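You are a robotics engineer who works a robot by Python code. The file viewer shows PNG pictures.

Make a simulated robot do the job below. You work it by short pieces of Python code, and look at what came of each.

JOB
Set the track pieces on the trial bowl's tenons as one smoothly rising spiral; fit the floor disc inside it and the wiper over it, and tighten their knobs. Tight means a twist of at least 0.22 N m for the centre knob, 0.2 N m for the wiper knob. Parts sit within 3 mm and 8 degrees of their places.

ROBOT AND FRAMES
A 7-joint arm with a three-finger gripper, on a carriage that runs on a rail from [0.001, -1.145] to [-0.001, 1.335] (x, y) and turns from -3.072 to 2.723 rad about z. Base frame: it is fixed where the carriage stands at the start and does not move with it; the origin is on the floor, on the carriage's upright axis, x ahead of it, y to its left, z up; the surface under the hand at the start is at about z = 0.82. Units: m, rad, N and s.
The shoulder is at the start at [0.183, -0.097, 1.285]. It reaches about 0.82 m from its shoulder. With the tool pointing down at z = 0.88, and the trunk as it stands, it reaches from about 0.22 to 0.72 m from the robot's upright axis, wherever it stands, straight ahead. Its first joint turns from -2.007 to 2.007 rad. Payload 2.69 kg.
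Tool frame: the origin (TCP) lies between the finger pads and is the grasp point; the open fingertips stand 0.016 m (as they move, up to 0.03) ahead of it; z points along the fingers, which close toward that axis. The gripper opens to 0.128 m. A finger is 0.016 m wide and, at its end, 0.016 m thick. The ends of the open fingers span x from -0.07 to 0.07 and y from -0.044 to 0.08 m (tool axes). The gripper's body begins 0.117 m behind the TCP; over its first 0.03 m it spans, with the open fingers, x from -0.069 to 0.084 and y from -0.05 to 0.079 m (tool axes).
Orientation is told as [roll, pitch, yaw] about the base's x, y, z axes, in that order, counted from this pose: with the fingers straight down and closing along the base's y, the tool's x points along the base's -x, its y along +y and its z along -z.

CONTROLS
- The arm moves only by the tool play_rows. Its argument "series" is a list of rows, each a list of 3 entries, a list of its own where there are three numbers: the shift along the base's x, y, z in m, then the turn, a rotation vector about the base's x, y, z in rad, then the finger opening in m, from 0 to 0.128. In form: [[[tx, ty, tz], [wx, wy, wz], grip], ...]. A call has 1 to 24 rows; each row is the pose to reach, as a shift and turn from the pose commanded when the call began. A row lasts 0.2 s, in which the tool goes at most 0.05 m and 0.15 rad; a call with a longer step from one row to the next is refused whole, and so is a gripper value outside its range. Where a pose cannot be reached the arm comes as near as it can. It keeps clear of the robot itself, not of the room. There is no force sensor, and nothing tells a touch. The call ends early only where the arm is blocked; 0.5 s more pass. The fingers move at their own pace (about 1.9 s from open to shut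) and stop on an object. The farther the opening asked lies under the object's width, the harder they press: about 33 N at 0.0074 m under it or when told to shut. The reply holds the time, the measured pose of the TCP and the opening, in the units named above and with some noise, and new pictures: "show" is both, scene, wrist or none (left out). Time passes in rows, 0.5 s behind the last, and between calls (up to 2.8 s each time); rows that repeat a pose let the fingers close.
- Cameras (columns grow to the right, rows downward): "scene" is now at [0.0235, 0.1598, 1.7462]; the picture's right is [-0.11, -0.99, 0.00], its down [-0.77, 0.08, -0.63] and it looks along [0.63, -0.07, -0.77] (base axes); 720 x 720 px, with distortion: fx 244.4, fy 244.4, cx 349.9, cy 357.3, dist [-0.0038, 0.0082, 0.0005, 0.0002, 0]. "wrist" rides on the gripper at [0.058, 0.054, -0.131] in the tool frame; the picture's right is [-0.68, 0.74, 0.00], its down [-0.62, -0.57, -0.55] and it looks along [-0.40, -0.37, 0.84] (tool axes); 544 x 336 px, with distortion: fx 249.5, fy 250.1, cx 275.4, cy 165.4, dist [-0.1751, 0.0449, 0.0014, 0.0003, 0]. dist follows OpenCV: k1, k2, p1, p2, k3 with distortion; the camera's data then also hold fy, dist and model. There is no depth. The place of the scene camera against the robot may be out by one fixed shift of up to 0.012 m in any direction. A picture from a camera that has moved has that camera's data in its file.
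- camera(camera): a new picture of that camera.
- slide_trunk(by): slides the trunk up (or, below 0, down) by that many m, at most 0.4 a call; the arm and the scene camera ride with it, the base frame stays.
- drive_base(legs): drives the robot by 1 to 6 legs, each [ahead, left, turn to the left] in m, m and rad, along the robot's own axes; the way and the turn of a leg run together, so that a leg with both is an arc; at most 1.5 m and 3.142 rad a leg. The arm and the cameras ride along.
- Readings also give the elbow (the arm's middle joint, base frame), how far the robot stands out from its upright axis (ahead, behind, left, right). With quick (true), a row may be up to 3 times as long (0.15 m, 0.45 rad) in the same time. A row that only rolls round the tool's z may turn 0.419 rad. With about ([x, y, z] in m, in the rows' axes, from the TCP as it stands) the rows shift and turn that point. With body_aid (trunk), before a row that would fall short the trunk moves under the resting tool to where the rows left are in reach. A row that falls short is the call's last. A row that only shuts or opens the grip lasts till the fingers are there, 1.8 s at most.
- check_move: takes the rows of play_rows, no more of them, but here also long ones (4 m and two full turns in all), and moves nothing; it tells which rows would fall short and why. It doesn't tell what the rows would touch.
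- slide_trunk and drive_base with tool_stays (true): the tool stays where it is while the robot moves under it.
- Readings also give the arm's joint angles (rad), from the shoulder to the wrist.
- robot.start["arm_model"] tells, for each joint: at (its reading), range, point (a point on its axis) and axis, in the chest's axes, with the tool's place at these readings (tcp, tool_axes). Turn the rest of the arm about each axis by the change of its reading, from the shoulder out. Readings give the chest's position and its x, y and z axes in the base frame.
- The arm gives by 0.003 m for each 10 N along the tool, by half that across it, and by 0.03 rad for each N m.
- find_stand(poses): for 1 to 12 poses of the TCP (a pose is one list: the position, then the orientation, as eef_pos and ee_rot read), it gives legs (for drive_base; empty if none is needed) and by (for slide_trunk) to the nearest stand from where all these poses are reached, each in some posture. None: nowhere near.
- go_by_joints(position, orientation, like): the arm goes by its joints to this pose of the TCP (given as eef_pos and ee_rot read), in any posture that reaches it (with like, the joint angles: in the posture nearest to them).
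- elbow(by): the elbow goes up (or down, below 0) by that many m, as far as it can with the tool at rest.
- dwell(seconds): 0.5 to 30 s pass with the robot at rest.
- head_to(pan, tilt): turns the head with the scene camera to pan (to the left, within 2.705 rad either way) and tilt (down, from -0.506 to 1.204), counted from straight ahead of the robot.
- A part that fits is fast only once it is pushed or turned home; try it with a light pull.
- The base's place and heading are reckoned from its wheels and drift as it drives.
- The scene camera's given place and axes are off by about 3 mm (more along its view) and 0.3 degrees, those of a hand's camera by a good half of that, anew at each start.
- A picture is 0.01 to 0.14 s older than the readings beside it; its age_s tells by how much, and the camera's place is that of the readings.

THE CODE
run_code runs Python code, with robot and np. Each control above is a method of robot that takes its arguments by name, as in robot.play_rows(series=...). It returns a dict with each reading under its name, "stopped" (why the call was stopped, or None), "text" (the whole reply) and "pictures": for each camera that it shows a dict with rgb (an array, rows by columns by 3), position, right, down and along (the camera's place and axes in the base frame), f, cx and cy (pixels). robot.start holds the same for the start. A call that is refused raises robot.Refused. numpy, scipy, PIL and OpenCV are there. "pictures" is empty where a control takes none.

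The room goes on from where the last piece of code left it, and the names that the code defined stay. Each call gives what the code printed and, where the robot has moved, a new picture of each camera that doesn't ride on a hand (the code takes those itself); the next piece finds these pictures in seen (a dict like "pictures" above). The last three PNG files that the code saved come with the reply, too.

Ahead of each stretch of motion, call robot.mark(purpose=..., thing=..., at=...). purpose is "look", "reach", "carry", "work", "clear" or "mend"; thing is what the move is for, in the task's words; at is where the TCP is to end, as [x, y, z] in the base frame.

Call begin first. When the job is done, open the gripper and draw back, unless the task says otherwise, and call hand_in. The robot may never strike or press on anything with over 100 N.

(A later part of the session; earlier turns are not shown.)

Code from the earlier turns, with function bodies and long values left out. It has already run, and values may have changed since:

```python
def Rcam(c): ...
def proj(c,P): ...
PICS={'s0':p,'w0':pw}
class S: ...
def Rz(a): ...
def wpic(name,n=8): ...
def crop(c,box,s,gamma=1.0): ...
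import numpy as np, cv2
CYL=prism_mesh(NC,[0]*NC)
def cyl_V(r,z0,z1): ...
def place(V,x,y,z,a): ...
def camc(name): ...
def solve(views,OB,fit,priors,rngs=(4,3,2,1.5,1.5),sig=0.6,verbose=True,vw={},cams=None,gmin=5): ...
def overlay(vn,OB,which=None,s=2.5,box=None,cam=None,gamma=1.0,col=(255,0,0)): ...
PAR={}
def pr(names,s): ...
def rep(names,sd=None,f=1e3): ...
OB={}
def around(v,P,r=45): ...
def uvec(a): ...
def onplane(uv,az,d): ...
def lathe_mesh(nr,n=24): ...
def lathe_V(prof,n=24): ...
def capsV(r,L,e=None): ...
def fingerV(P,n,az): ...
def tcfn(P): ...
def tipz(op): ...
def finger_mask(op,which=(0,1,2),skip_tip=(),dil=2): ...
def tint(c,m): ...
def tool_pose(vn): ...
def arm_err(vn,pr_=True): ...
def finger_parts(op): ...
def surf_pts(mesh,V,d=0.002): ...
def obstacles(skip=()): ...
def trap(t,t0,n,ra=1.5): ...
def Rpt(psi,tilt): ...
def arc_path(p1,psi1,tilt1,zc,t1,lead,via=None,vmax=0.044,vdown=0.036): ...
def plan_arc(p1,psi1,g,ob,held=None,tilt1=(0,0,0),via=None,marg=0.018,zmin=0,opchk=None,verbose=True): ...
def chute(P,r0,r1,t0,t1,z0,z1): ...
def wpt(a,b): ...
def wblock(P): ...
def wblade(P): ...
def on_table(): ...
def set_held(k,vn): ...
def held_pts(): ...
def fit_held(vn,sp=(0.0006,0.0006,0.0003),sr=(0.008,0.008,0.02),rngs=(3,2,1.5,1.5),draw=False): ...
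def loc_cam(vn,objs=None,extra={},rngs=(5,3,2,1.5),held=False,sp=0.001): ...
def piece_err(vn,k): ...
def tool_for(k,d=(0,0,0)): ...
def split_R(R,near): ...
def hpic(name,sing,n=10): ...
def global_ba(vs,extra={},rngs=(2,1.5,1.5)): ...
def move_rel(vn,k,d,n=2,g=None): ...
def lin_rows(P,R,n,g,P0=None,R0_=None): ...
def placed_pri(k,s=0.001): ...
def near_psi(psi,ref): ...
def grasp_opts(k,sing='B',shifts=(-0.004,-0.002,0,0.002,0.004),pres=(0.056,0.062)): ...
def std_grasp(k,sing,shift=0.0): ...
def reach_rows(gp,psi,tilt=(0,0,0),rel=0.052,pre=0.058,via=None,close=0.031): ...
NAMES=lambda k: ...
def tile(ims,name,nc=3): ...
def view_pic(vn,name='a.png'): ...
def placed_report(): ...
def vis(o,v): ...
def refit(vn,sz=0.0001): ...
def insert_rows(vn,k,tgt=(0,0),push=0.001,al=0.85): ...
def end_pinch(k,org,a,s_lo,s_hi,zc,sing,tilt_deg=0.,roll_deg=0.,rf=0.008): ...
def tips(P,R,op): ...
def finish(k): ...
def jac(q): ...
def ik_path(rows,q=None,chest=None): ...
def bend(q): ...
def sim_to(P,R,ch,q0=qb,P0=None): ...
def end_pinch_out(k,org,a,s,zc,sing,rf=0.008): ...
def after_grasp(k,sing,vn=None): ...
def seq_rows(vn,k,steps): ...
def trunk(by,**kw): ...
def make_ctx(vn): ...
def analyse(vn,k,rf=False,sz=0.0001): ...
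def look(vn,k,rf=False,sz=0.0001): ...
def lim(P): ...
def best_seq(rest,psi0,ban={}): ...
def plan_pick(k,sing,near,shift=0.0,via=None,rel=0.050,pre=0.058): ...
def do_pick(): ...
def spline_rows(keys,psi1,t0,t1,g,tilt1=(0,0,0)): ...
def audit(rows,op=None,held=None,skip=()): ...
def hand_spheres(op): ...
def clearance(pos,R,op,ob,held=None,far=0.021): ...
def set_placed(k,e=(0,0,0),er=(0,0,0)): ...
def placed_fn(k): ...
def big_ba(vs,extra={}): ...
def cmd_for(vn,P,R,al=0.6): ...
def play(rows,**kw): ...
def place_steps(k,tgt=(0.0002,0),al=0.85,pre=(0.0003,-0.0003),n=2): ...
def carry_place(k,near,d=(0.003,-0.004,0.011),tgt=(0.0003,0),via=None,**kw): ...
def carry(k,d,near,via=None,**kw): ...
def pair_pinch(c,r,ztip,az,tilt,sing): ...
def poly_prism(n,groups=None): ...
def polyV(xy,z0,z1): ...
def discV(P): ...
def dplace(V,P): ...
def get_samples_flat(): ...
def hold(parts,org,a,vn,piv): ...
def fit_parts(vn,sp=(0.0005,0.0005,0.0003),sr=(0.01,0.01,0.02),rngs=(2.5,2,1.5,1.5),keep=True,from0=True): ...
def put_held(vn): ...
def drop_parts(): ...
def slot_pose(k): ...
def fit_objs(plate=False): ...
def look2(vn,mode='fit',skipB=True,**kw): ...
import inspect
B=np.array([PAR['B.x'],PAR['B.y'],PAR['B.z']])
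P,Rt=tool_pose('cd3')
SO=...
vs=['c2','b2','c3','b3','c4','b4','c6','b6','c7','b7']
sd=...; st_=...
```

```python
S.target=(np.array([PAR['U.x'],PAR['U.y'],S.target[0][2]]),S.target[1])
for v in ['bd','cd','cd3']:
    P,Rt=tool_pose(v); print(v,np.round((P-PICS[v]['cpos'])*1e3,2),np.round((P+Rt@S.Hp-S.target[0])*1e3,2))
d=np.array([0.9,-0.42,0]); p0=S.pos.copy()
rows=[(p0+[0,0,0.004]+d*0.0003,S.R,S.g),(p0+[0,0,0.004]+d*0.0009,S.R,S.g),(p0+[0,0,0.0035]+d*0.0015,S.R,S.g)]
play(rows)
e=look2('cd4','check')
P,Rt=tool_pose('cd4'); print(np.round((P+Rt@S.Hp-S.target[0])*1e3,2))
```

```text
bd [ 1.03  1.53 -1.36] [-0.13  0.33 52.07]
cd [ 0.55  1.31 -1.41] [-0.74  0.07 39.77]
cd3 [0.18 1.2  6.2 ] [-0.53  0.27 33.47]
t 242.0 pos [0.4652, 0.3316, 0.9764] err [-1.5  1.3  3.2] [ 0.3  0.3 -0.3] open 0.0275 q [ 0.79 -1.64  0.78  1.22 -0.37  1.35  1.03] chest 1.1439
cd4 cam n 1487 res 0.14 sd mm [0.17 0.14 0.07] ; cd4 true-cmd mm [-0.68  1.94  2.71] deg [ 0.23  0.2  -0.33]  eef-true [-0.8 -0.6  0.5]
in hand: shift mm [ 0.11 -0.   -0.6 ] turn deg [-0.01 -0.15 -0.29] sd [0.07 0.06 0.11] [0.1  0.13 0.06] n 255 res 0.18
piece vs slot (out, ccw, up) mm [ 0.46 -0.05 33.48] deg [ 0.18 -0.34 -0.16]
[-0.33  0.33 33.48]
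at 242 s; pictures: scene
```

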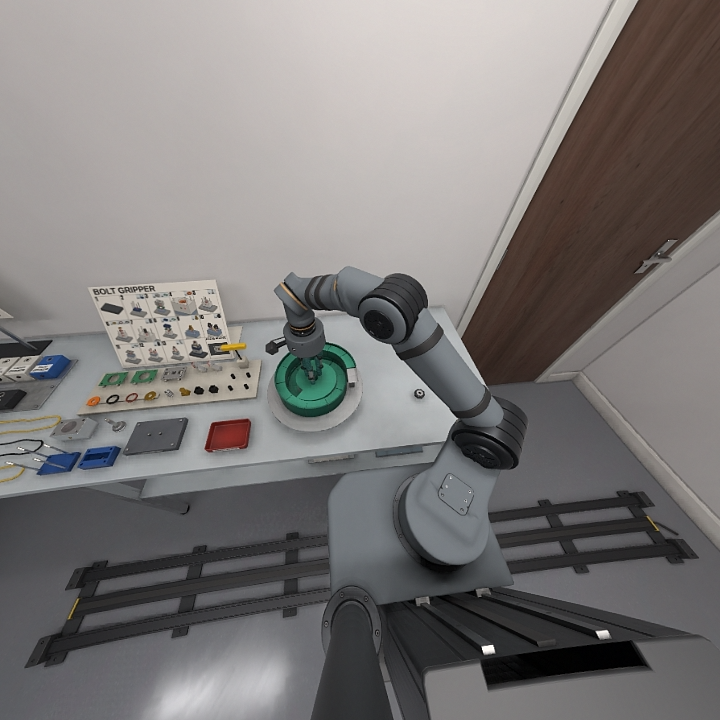

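```python
p0=S.pos.copy()
rows=[(p0+[0,-0.0003,0.001],S.R,S.g),(p0+[0,-0.0005,0.002],S.R,S.g)]
play(rows)
e=look2('cd5','check')
P,Rt=tool_pose('cd5'); print(np.round((P+Rt@S.Hp-S.target[0])*1e3,2))
```

```text
t 242.6 pos [0.4657, 0.3311, 0.9754] err [-1.   1.3  0.2] [ 0.3  0.3 -0.3] open 0.0275 q [ 0.79 -1.64  0.78  1.22 -0.37  1.35  1.03] chest 1.1439
cd5 cam n 1507 res 0.14 sd mm [0.16 0.14 0.07] ; cd5 true-cmd mm [-0.34  2.46  0.67] deg [ 0.21  0.25 -0.34]  eef-true [-0.6 -1.1 -0.5]
in hand: shift mm [ 0.13  0.02 -0.58] turn deg [-0.01 -0.11 -0.32] sd [0.07 0.06 0.11] [0.1  0.13 0.06] n 254 res 0.18
piece vs slot (out, ccw, up) mm [ 0.24 -0.25 33.45] deg [ 0.22 -0.37 -0.17]
[-0.03  0.35 33.45]
at 243 s; pictures: scene
```

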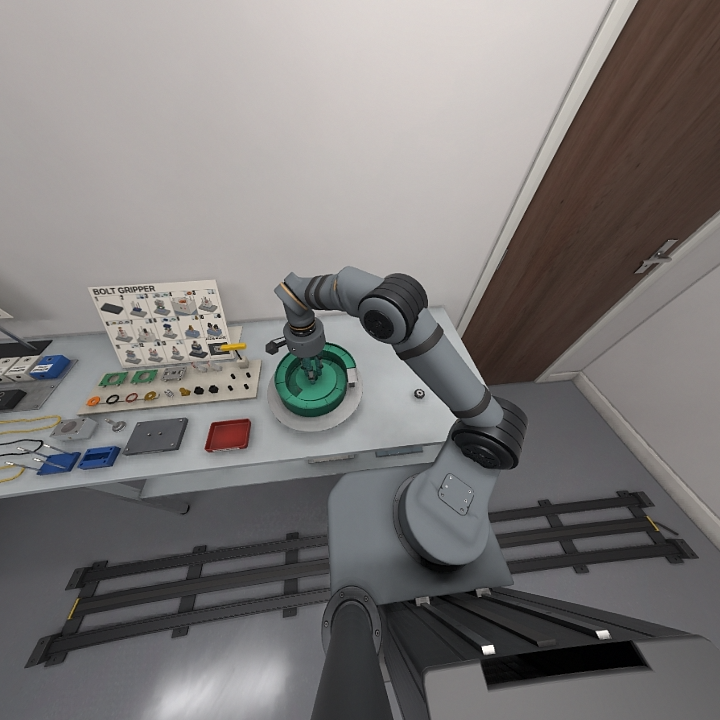

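```python
p0=S.pos.copy()
rows=[(p0+[0,-0.0005,0.0],S.R,S.g),(p0+[0,-0.0009,-0.0005],S.R,S.g),(p0+[-0.0001,-0.0011,-0.002],S.R,S.g)]
play(rows)
e=look2('cd6','check')
P,Rt=tool_pose('cd6'); print(np.round((P+Rt@S.Hp-S.target[0])*1e3,2))
```

```text
t 243.4 pos [0.4656, 0.3305, 0.9733] err [-1.   1.8  0.1] [ 0.3  0.4 -0.3] open 0.0275 q [ 0.8  -1.65  0.79  1.23 -0.36  1.34  1.03] chest 1.144
cd6 cam n 1553 res 0.13 sd mm [0.15 0.14 0.07] ; cd6 true-cmd mm [ 0.36  2.56 -0.81] deg [ 0.26  0.28 -0.23]  eef-true [-1.3 -0.7  0.9]
in hand: shift mm [ 0.05 -0.02 -0.69] turn deg [ 0.1  -0.1  -0.29] sd [0.06 0.06 0.1 ] [0.12 0.12 0.06] n 274 res 0.2
piece vs slot (out, ccw, up) mm [-0.81  0.14 29.97] deg [ 0.2  -0.43 -0.06]
[ 0.55 -0.62 29.97]
at 243 s; pictures: scene
```

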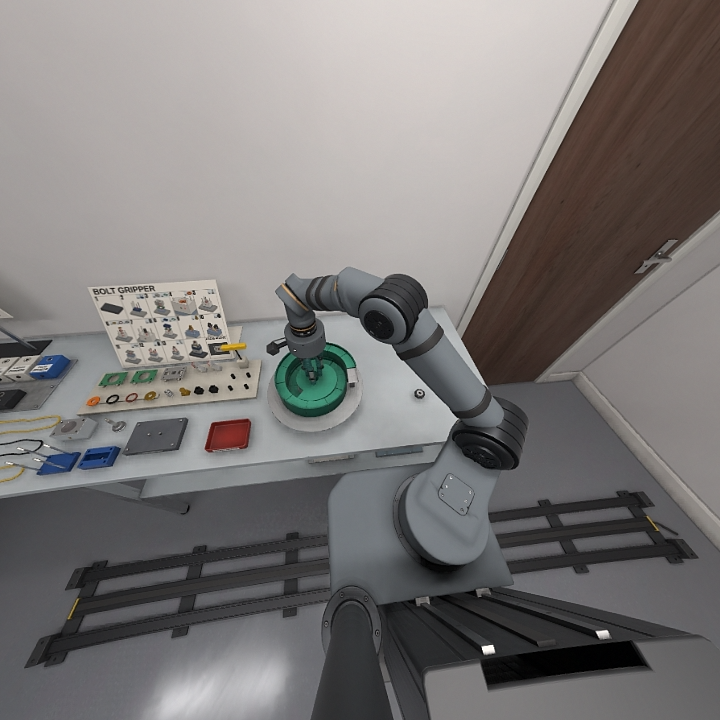

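```python
p0=S.pos.copy()
rows=[(p0+[-0.0005,0.0007,-0.005],S.R,S.g),(p0+[-0.0006,0.0009,-0.010],S.R,S.g),(p0+[-0.0006,0.0009,-0.015],S.R,S.g)]
play(rows)
e=look2('cd7','check')
P,Rt=tool_pose('cd7'); print(np.round((P+Rt@S.Hp-S.target[0])*1e3,2))
view_pic('cd7','a.png')
```

```text
t 244.3 pos [0.4652, 0.3298, 0.9645] err [-0.8  0.2  6.3] [ 0.4  0.  -0.3] open 0.0275 q [ 0.81 -1.66  0.81  1.23 -0.35  1.31  1.04] chest 1.143
cd7 cam n 1651 res 0.13 sd mm [0.14 0.12 0.06] ; cd7 true-cmd mm [0.71 1.68 5.61] deg [ 0.45  0.02 -0.32]  eef-true [-1.5 -1.4  0.7]
in hand: shift mm [-0.05 -0.06 -0.72] turn deg [ 0.34 -0.11 -0.35] sd [0.07 0.07 0.1 ] [0.1  0.15 0.06] n 282 res 0.24
piece vs slot (out, ccw, up) mm [-0.67  0.04 21.38] deg [-0.11 -0.34 -0.15]
[ 0.5  -0.45 21.38]
at 244 s; pictures: scene, a.png
```

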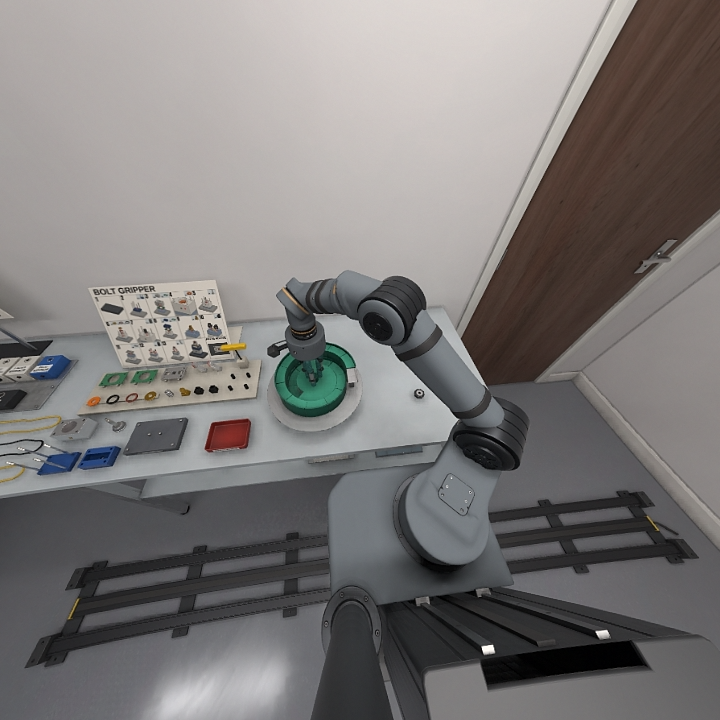

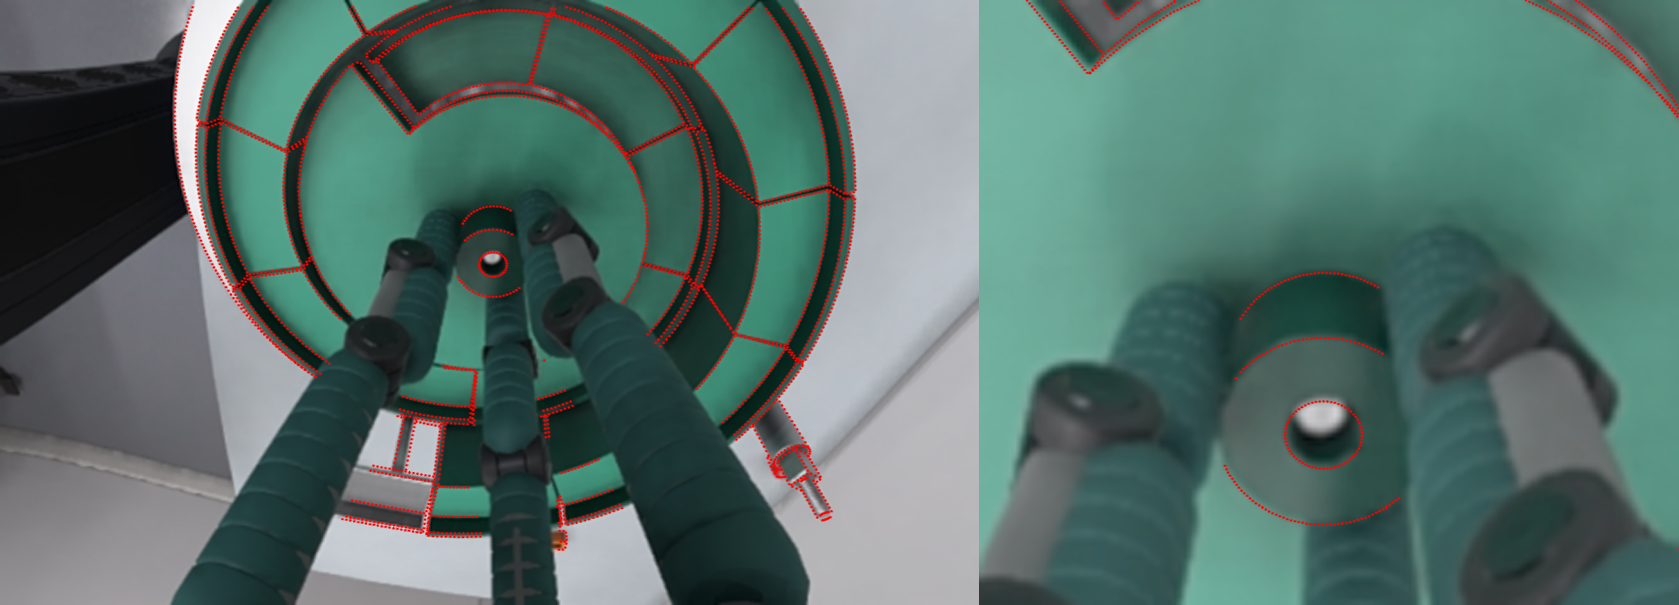

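```python
c=wpic('tmp',24); PICS['cd7']['rgb']=c['rgb']; PICS.pop('tmp')
def ring(vn,ctr,r,R=np.eye(3),n=72):
    a=np.arange(n)*2*np.pi/n; return proj(camc(vn),np.array(ctr)+np.c_[r*np.cos(a),r*np.sin(a),0*a]@R.T)
def draw(vn,box,s,curves,gamma=1.0):
    im=np.ascontiguousarray(crop(PICS[vn],box,s,gamma)); x0,y0=int(round(box[0])),int(round(box[1]))
    for u,col in curves:
        for p in u: cv2.circle(im,(int(round((p[0]-x0+0.5)*s-0.5)),int(round((p[1]-y0+0.5)*s-0.5))),1,col,-1)
    return im
vn='cd7'; P,Rt=tool_pose(vn); O=P+Rt@S.Hp; RO=Rt@S.HR
U=np.array([PAR['U.x'],PAR['U.y'],PAR['B.z']])
box=(260,133,288,161)
tile([draw(vn,box,28,[(ring(vn,O+RO@[0,0,0.0336],0.0043,RO),(255,0,0)),(ring(vn,U+[0,0,0.0489],0.003),(0,0,255)),(ring(vn,U+[0,0,0.0479],0.004),(255,255,0))],0.7),crop(PICS[vn],box,28,0.7)],'a.png')
print(camc(vn)['position']-O, Rcam(camc(vn)))
```

```text
[-0.0179  0.0761  0.1764] [[ 0.9659  0.2589 -0.0076]
 [ 0.221  -0.8085  0.5455]
 [ 0.1351 -0.5285 -0.8381]]
at 244 s; pictures: a.png
```

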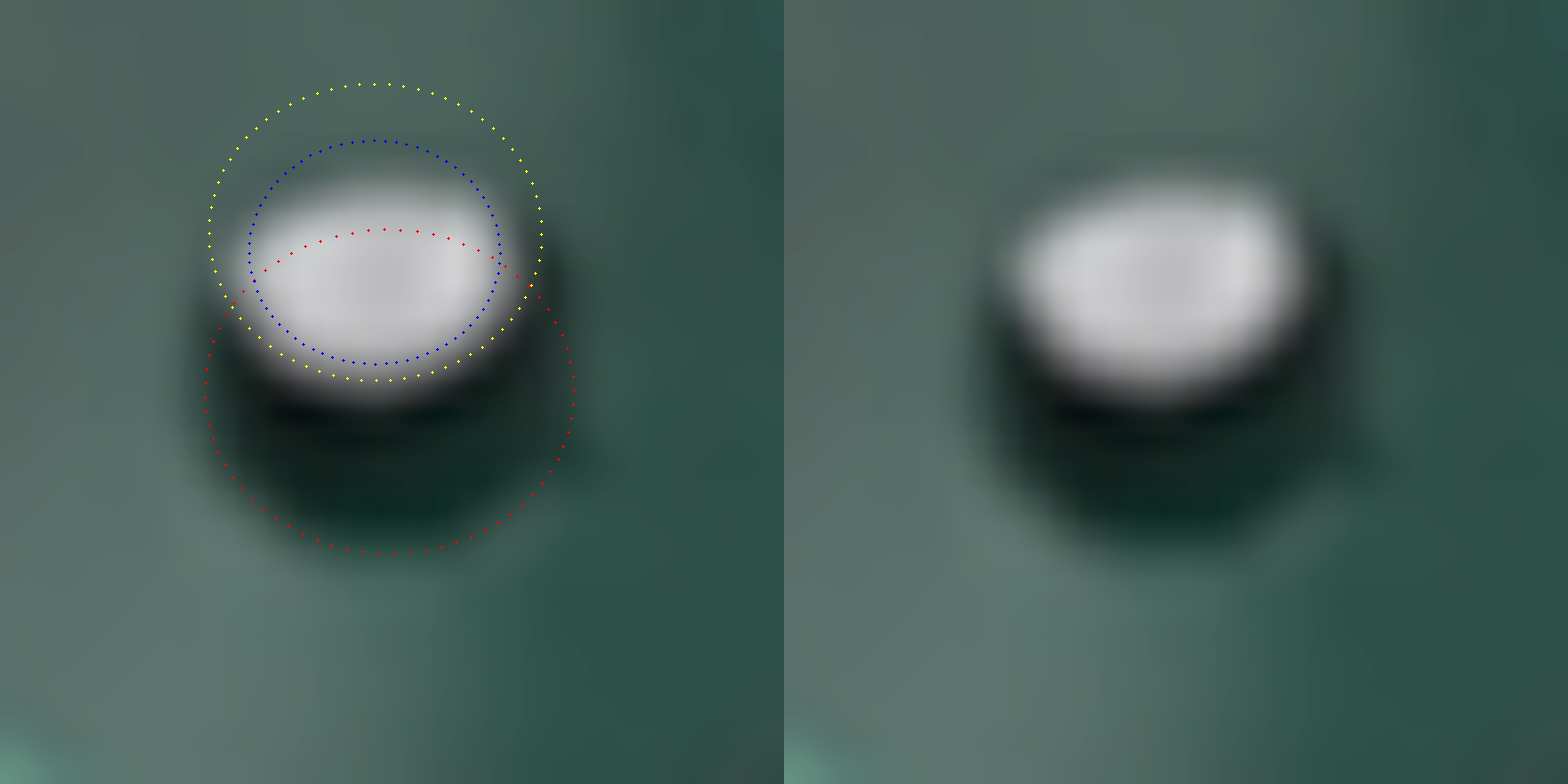

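```python
p0=S.pos.copy(); d=np.array([-0.00094,0.00085,0])
rows=[(p0+[0,0,0.004]+0.3*d,S.R,S.g),(p0+[0,0,0.005]+0.65*d,S.R,S.g),(p0+[0,0,0.005]+d,S.R,S.g),(p0+[0,0,0.003]+d,S.R,S.g)]
play(rows)
e=look2('cd8','check')
P,Rt=tool_pose('cd8'); print(np.round((P+Rt@S.Hp-S.target[0])*1e3,2))
```

```text
t 245.3 pos [0.4652, 0.3299, 0.9645] err [ 0.2 -0.5  3.3] [ 0.2  0.1 -0.2] open 0.0275 q [ 0.8  -1.66  0.8   1.24 -0.36  1.31  1.05] chest 1.1447
cd8 cam n 1659 res 0.13 sd mm [0.14 0.12 0.06] ; cd8 true-cmd mm [1.65 0.98 2.62] deg [ 0.2   0.03 -0.3 ]  eef-true [-1.5 -1.5  0.7]
in hand: shift mm [-0.03 -0.07 -0.71] turn deg [ 0.34 -0.09 -0.34] sd [0.07 0.07 0.1 ] [0.1  0.15 0.06] n 283 res 0.24
piece vs slot (out, ccw, up) mm [-0.7   0.08 21.4 ] deg [ 0.09 -0.19 -0.12]
[ 0.49 -0.5  21.4 ]
at 245 s; pictures: scene
```

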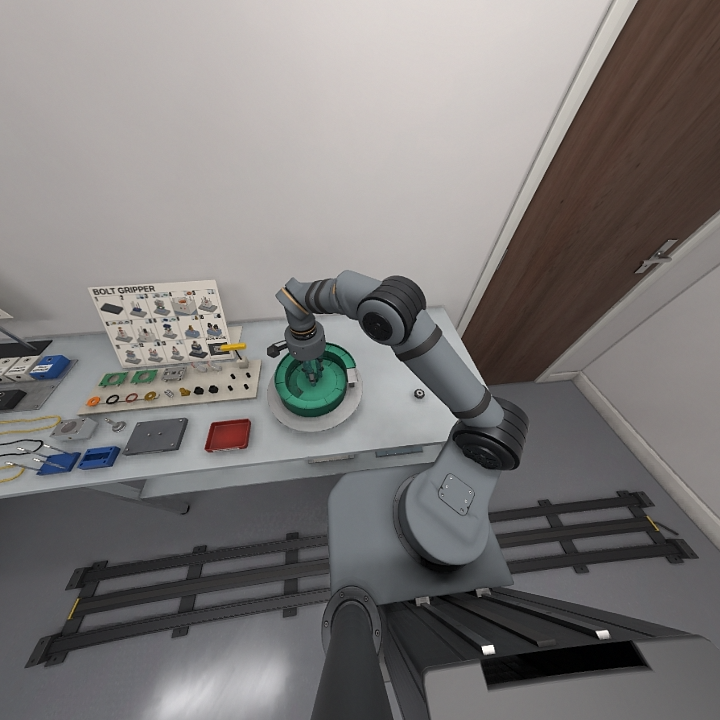

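```python
p0=S.pos.copy(); d=np.array([0.0,0.0003,0])
rows=[(p0+[0,0,0.003]+d,S.R,S.g),(p0+[0,0,0.004]+d,S.R,S.g),(p0+[0,0,0.003]+d,S.R,S.g),(p0+[0,0,0.0]+d,S.R,S.g)]
play(rows)
e=look2('cd9','check')
P,Rt=tool_pose('cd9'); print(np.round((P+Rt@S.Hp-S.target[0])*1e3,2))
```

```text
t 246.3 pos [0.4651, 0.3303, 0.9645] err [ 0.1 -0.4  3.3] [ 0.2  0.1 -0.3] open 0.0275 q [ 0.8  -1.66  0.8   1.24 -0.36  1.31  1.05] chest 1.1448
cd9 cam n 1650 res 0.12 sd mm [0.14 0.12 0.06] ; cd9 true-cmd mm [1.57 1.03 2.62] deg [ 0.15  0.02 -0.27]  eef-true [-1.5 -1.5  0.7]
in hand: shift mm [-0.07 -0.06 -0.75] turn deg [ 0.38 -0.1  -0.36] sd [0.07 0.07 0.1 ] [0.1  0.15 0.06] n 278 res 0.24
piece vs slot (out, ccw, up) mm [-0.44 -0.12 21.4 ] deg [ 0.12 -0.16 -0.1 ]
[ 0.42 -0.18 21.4 ]
at 246 s; pictures: scene
```

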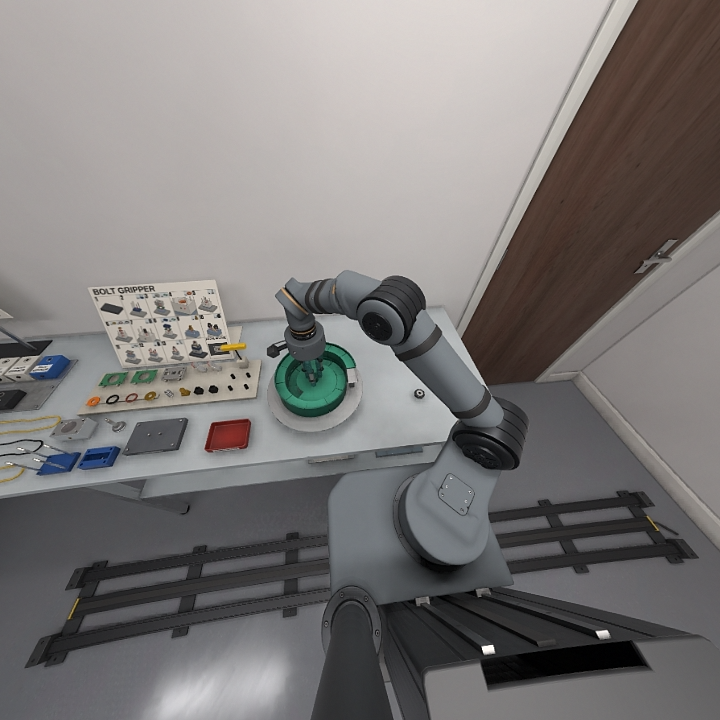

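```python
p0=S.pos.copy(); d=np.array([-0.0008,0.0,0])
rows=[(p0+[0,0,0.003]+0.4*d,S.R,S.g),(p0+[0,0,0.0035]+0.8*d,S.R,S.g),(p0+[0,0,0.003]+d,S.R,S.g),(p0+[0,0,0.0]+d,S.R,S.g)]
play(rows)
e=look2('cd10','check')
P,Rt=tool_pose('cd10'); print(np.round((P+Rt@S.Hp-S.target[0])*1e3,2))
```

```text
t 247.4 pos [0.465, 0.3314, 0.9603] err [ 0.8  0.7 -0.9] [ 0.2  0.1 -0.3] open 0.0275 q [ 0.81 -1.66  0.81  1.24 -0.35  1.3   1.06] chest 1.1439
cd10 cam n 1653 res 0.12 sd mm [0.13 0.12 0.06] ; cd10 true-cmd mm [ 1.59  1.3  -1.48] deg [ 0.15  0.07 -0.28]  eef-true [-0.8 -0.6  0.6]
in hand: shift mm [-0.03  0.   -0.68] turn deg [ 0.38  0.12 -0.37] sd [0.08 0.1  0.21] [0.11 0.13 0.09] n 220 res 0.17
piece vs slot (out, ccw, up) mm [ 0.36  0.18 17.29] deg [ 0.16 -0.19 -0.1 ]
[-0.4   0.08 17.29]
at 247 s; pictures: scene
```

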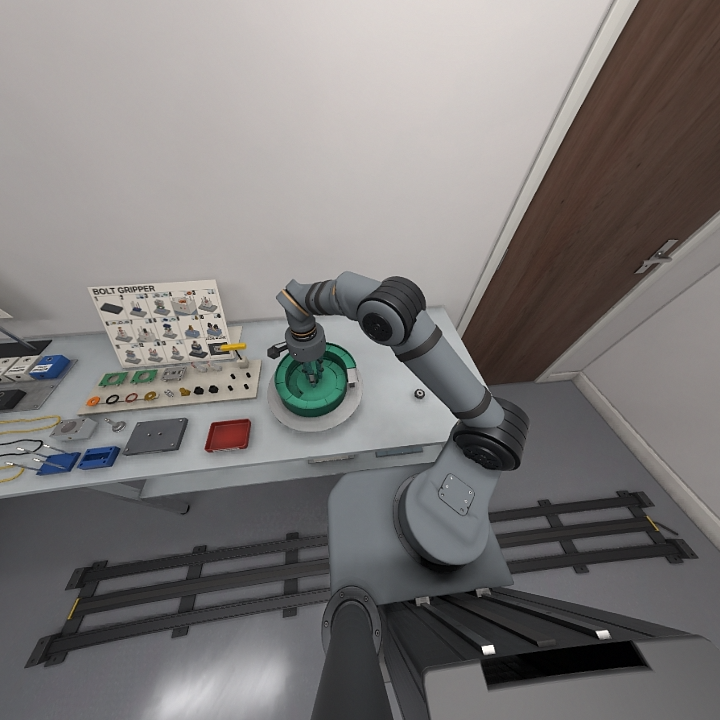

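```python
p0=S.pos.copy(); d=np.array([0.0003,0.0,0])
rows=[(p0+[0,0,-0.006]+d,S.R,S.g),(p0+[0,0,-0.012]+d,S.R,S.g)]
play(rows)
e=look2('cd11','check')
P,Rt=tool_pose('cd11'); print(np.round((P+Rt@S.Hp-S.target[0])*1e3,2))
view_pic('cd11','a.png')
```

```text
t 248.3 pos [0.4648, 0.3317, 0.95] err [0.3 1.  0.8] [ 0.3  0.1 -0.3] open 0.0275 q [ 0.82 -1.67  0.83  1.25 -0.34  1.26  1.07] chest 1.1439
cd11 cam n 1737 res 0.12 sd mm [0.12 0.1  0.05] ; cd11 true-cmd mm [ 1.45  1.3  -0.89] deg [ 0.15  0.03 -0.3 ]  eef-true [-1.2 -0.3  1.7]
in hand: shift mm [ 0.    0.02 -0.67] turn deg [ 0.28  0.16 -0.16] sd [0.08 0.08 0.09] [0.11 0.13 0.08] n 209 res 0.27
piece vs slot (out, ccw, up) mm [0.21 0.06 5.89] deg [ 0.13 -0.16 -0.13]
[-0.21  0.08  5.89]
at 248 s; pictures: scene, a.png
```

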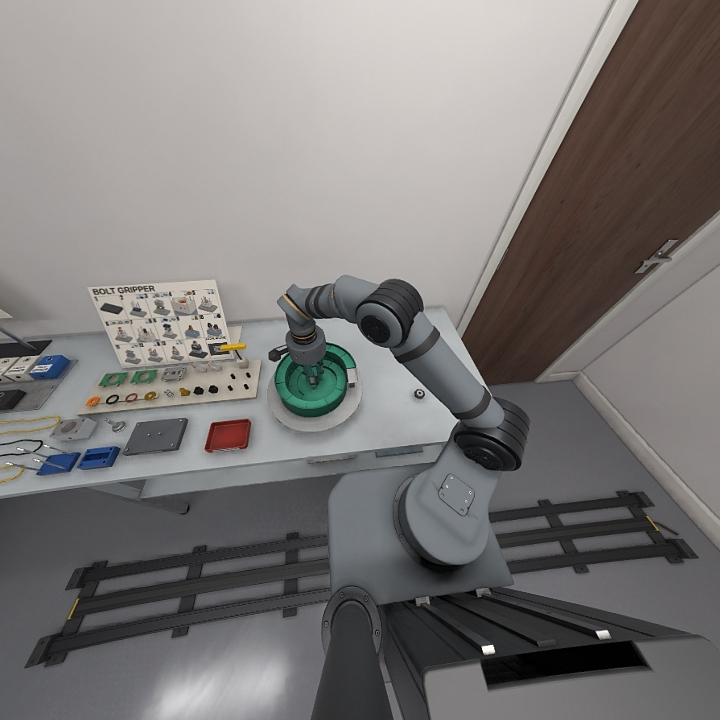

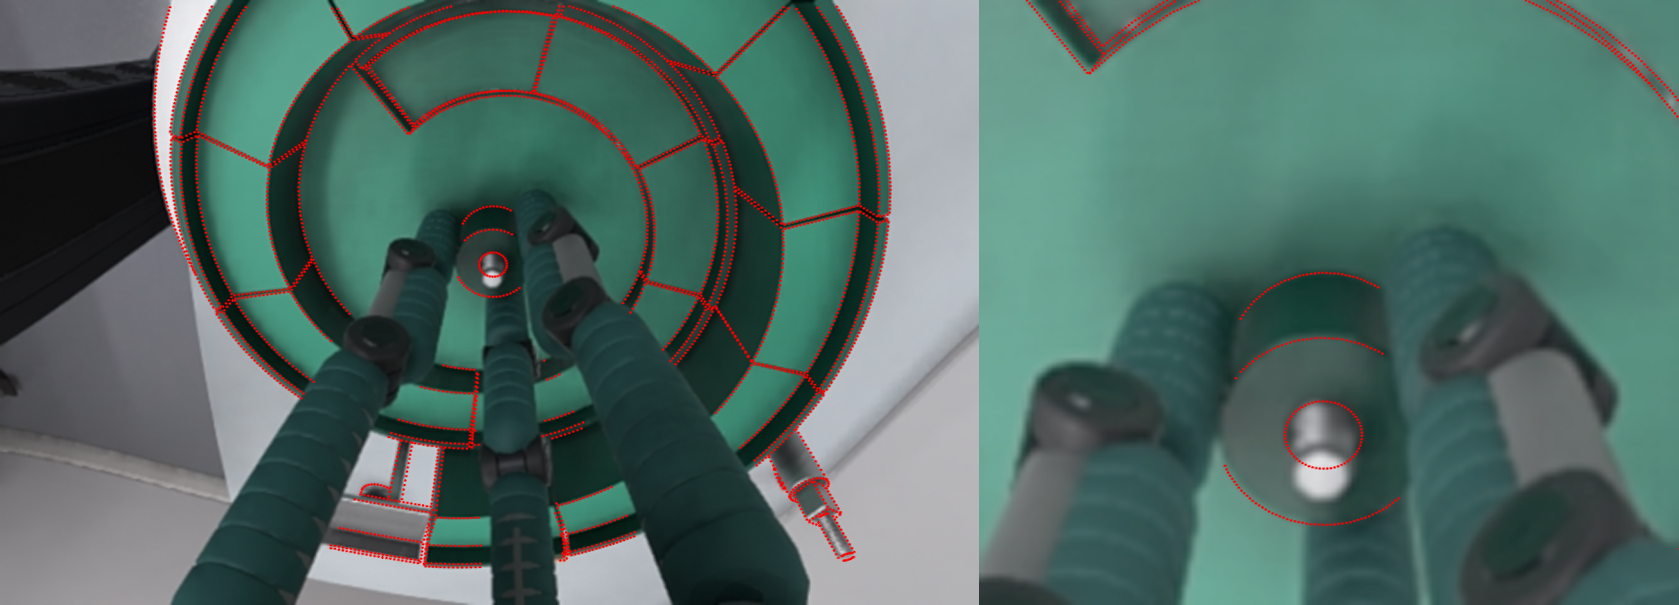

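```python
p0=S.pos.copy()
rows=[(p0+[0,0,-0.0045],Rz(np.radians(-0.4))@S.R,S.g),(p0+[0,0,-0.0075],Rz(np.radians(-0.8))@S.R,S.g)]
play(rows); S.psi-=np.radians(0.8) if abs(S.psi)<7 else 0.8
e=look2('cd12','check')
P,Rt=tool_pose('cd12'); print(np.round((P+Rt@S.Hp-S.target[0])*1e3,2), S.psi, split_R(S.R,S.psi))
view_pic('cd12','a.png')
for v in ['h0','g0','g1','g8','hd','gd0','gd1','gd','h15','g15','v4']:
    if v in PICS:
        cc=camc(v); W=np.array([0.6494,-0.0751,0.826]); print(v,np.round(proj(cc,W)[0]),np.round(np.linalg.norm(cc['position']-W),3))
print({k:round(v,4) for k,v in PAR.items() if k.startswith(('W.','P.','K','N.'))})
```

```text
t 249.0 pos [0.4643, 0.3314, 0.9438] err [-0.2  0.7  2.1] [ 0.4 -0.5  0.1] open 0.0275 q [ 0.83 -1.69  0.84  1.25 -0.34  1.23  1.09] chest 1.1451
cd12 cam n 1801 res 0.12 sd mm [0.11 0.1  0.05] ; cd12 true-cmd mm [1.03 1.22 0.16] deg [ 0.28 -0.32  0.07]  eef-true [-1.3 -0.5  1.9]
in hand: shift mm [ 0.1   0.16 -0.63] turn deg [ 0.03  0.31 -0.38] sd [0.09 0.08 0.15] [0.1  0.12 0.64] n 178 res 0.16
piece vs slot (out, ccw, up) mm [ 0.35  0.14 -0.56] deg [-0.19  0.03 -0.56]
[-0.36  0.1  -0.56] -33.88246286355344 (np.float64(-33.09473591296616), array([-0.0042,  0.0081,  0.    ]))
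h0 [140. 103.] 0.247
g0 [112. 125.] 0.21
g1 [442. 188.] 0.256
g8 [160.  37.] 0.199
hd [112. 275.] 0.271
gd0 [107. 290.] 0.252
gd1 [328. 246.] 0.264
gd [341. 230.] 0.262
h15 [ 46. 106.] 0.379
g15 [ 19. 118.] 0.355
v4 [322. 261.] 0.678
{'P.x': np.float64(0.6072), 'P.y': np.float64(0.2944), 'P.r': np.float64(0.0081), 'P.h1': 0.089, 'P.h2': 0.1013, 'P.h3': 0.1167, 'P.sq': np.float64(0.0095), 'P.a': np.float64(-0.2642), 'P.sr': np.float64(0.0029), 'KB.x': np.float64(0.4335), 'KB.y': np.float64(-0.0233), 'KB.r': 0.017, 'KB.h': np.float64(0.0209), 'KR.x': np.float64(0.8337), 'KR.y': np.float64(0.12), 'KR.r': 0.012, 'KR.h': np.float64(0.0185), 'W.x': np.float64(0.6494), 'W.y': np.float64(-0.0751), 'W.a': np.float64(3.3829), 'W.h': np.float64(0.0138), 'W.hw': np.float64(0.0099), 'W.b': 0.0105, 'W.f': np.float64(0.0173), 'W.ba': np.float64(0.6546), 'W.bl': np.float64(0.0394), 'W.bt': np.float64(0.0062), 'W.bx': 0.018, 'W.by': np.float64(-0.0053), 'W.hole': 0.0095}
at 249 s; pictures: scene, a.png
```

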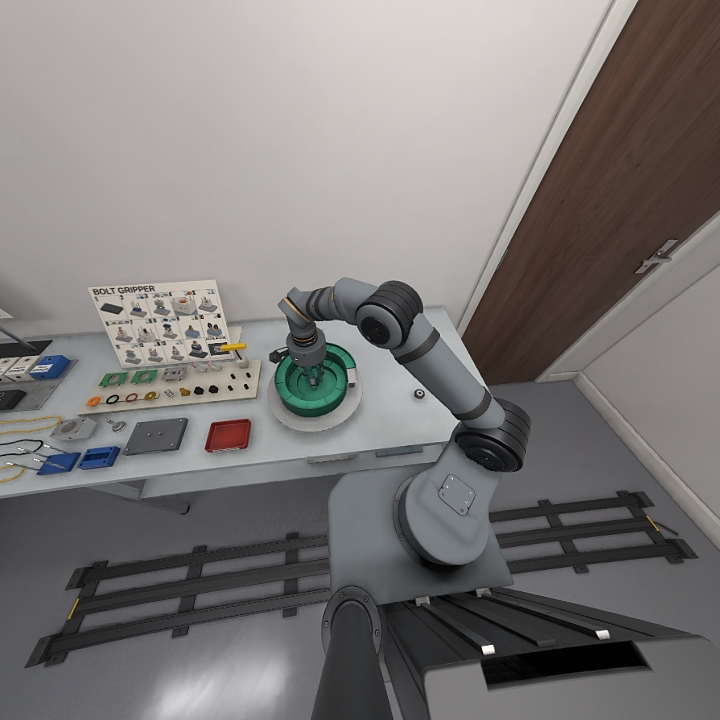

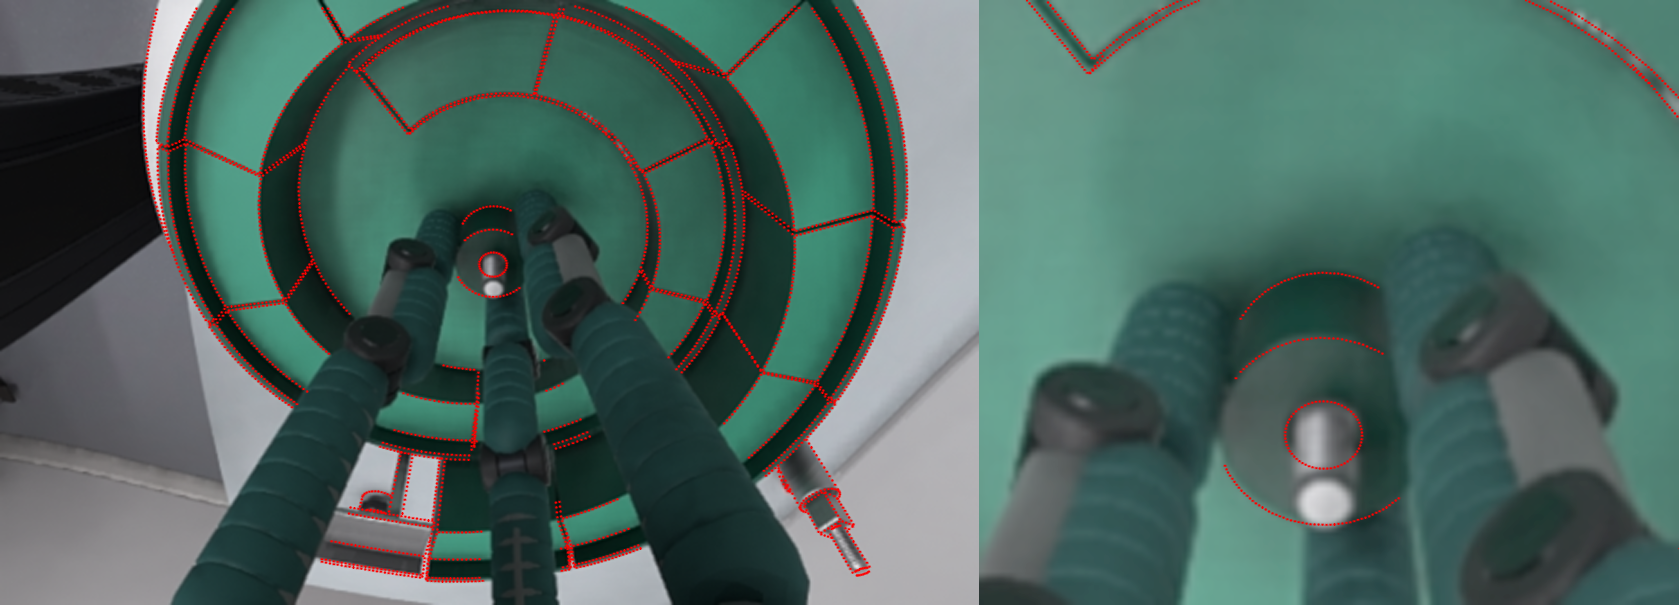

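```python
S.psi=float(split_R(S.R,S.psi)[0])
P,Rt=tool_pose('cd12'); O=P+Rt@S.Hp; RO=Rt@S.HR
print('disc',O,np.degrees(np.arctan2(RO[1,0],RO[0,0])),np.degrees(PAR['S.a0']))
W0=np.array([PAR['W.x'],PAR['W.y'],PAR['zt']+0.007])+0.018*uvec(PAR['W.a']+0.3)
vs=['h0','g0','g1','g8','gd1','gd']
tile([crop(PICS[v],around(v,W0,48),6) for v in vs],'a.png')
WO={k:{kk:vv for kk,vv in OB[k].items() if kk in('mesh','fn')} for k in('wblock','wblade')}
tile([overlay(v,WO,s=6,box=around(v,W0,48)) for v in vs],'b.png')
print(wblock(PAR)); print(wblade(PAR)); print(OB['wblock'].keys())
```

```text
disc [0.4655 0.3315 0.8971] 140.9033053337436 139.96275984025527
[[-0.0105 -0.0099  0.    ]
 [ 0.0173 -0.0099  0.    ]
 [ 0.0173  0.0099  0.    ]
 [-0.0105  0.0099  0.    ]
 [-0.0105 -0.0099  0.0138]
 [ 0.0173 -0.0099  0.0138]
 [ 0.0173  0.0099  0.0138]
 [-0.0105  0.0099  0.0138]
 [ 0.0034  0.      0.    ]
 [ 0.0034  0.      0.0138]]
[[ 0.0199 -0.0077  0.    ]
 [ 0.0511  0.0163  0.    ]
 [ 0.0474  0.0212  0.    ]
 [ 0.0161 -0.0028  0.    ]
 [ 0.0199 -0.0077  0.0138]
 [ 0.0511  0.0163  0.0138]
 [ 0.0474  0.0212  0.0138]
 [ 0.0161 -0.0028  0.0138]
 [ 0.0336  0.0067  0.    ]
 [ 0.0336  0.0067  0.0138]]
dict_keys(['mesh', 'fn'])
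at 249 s; pictures: a.png, b.png
```

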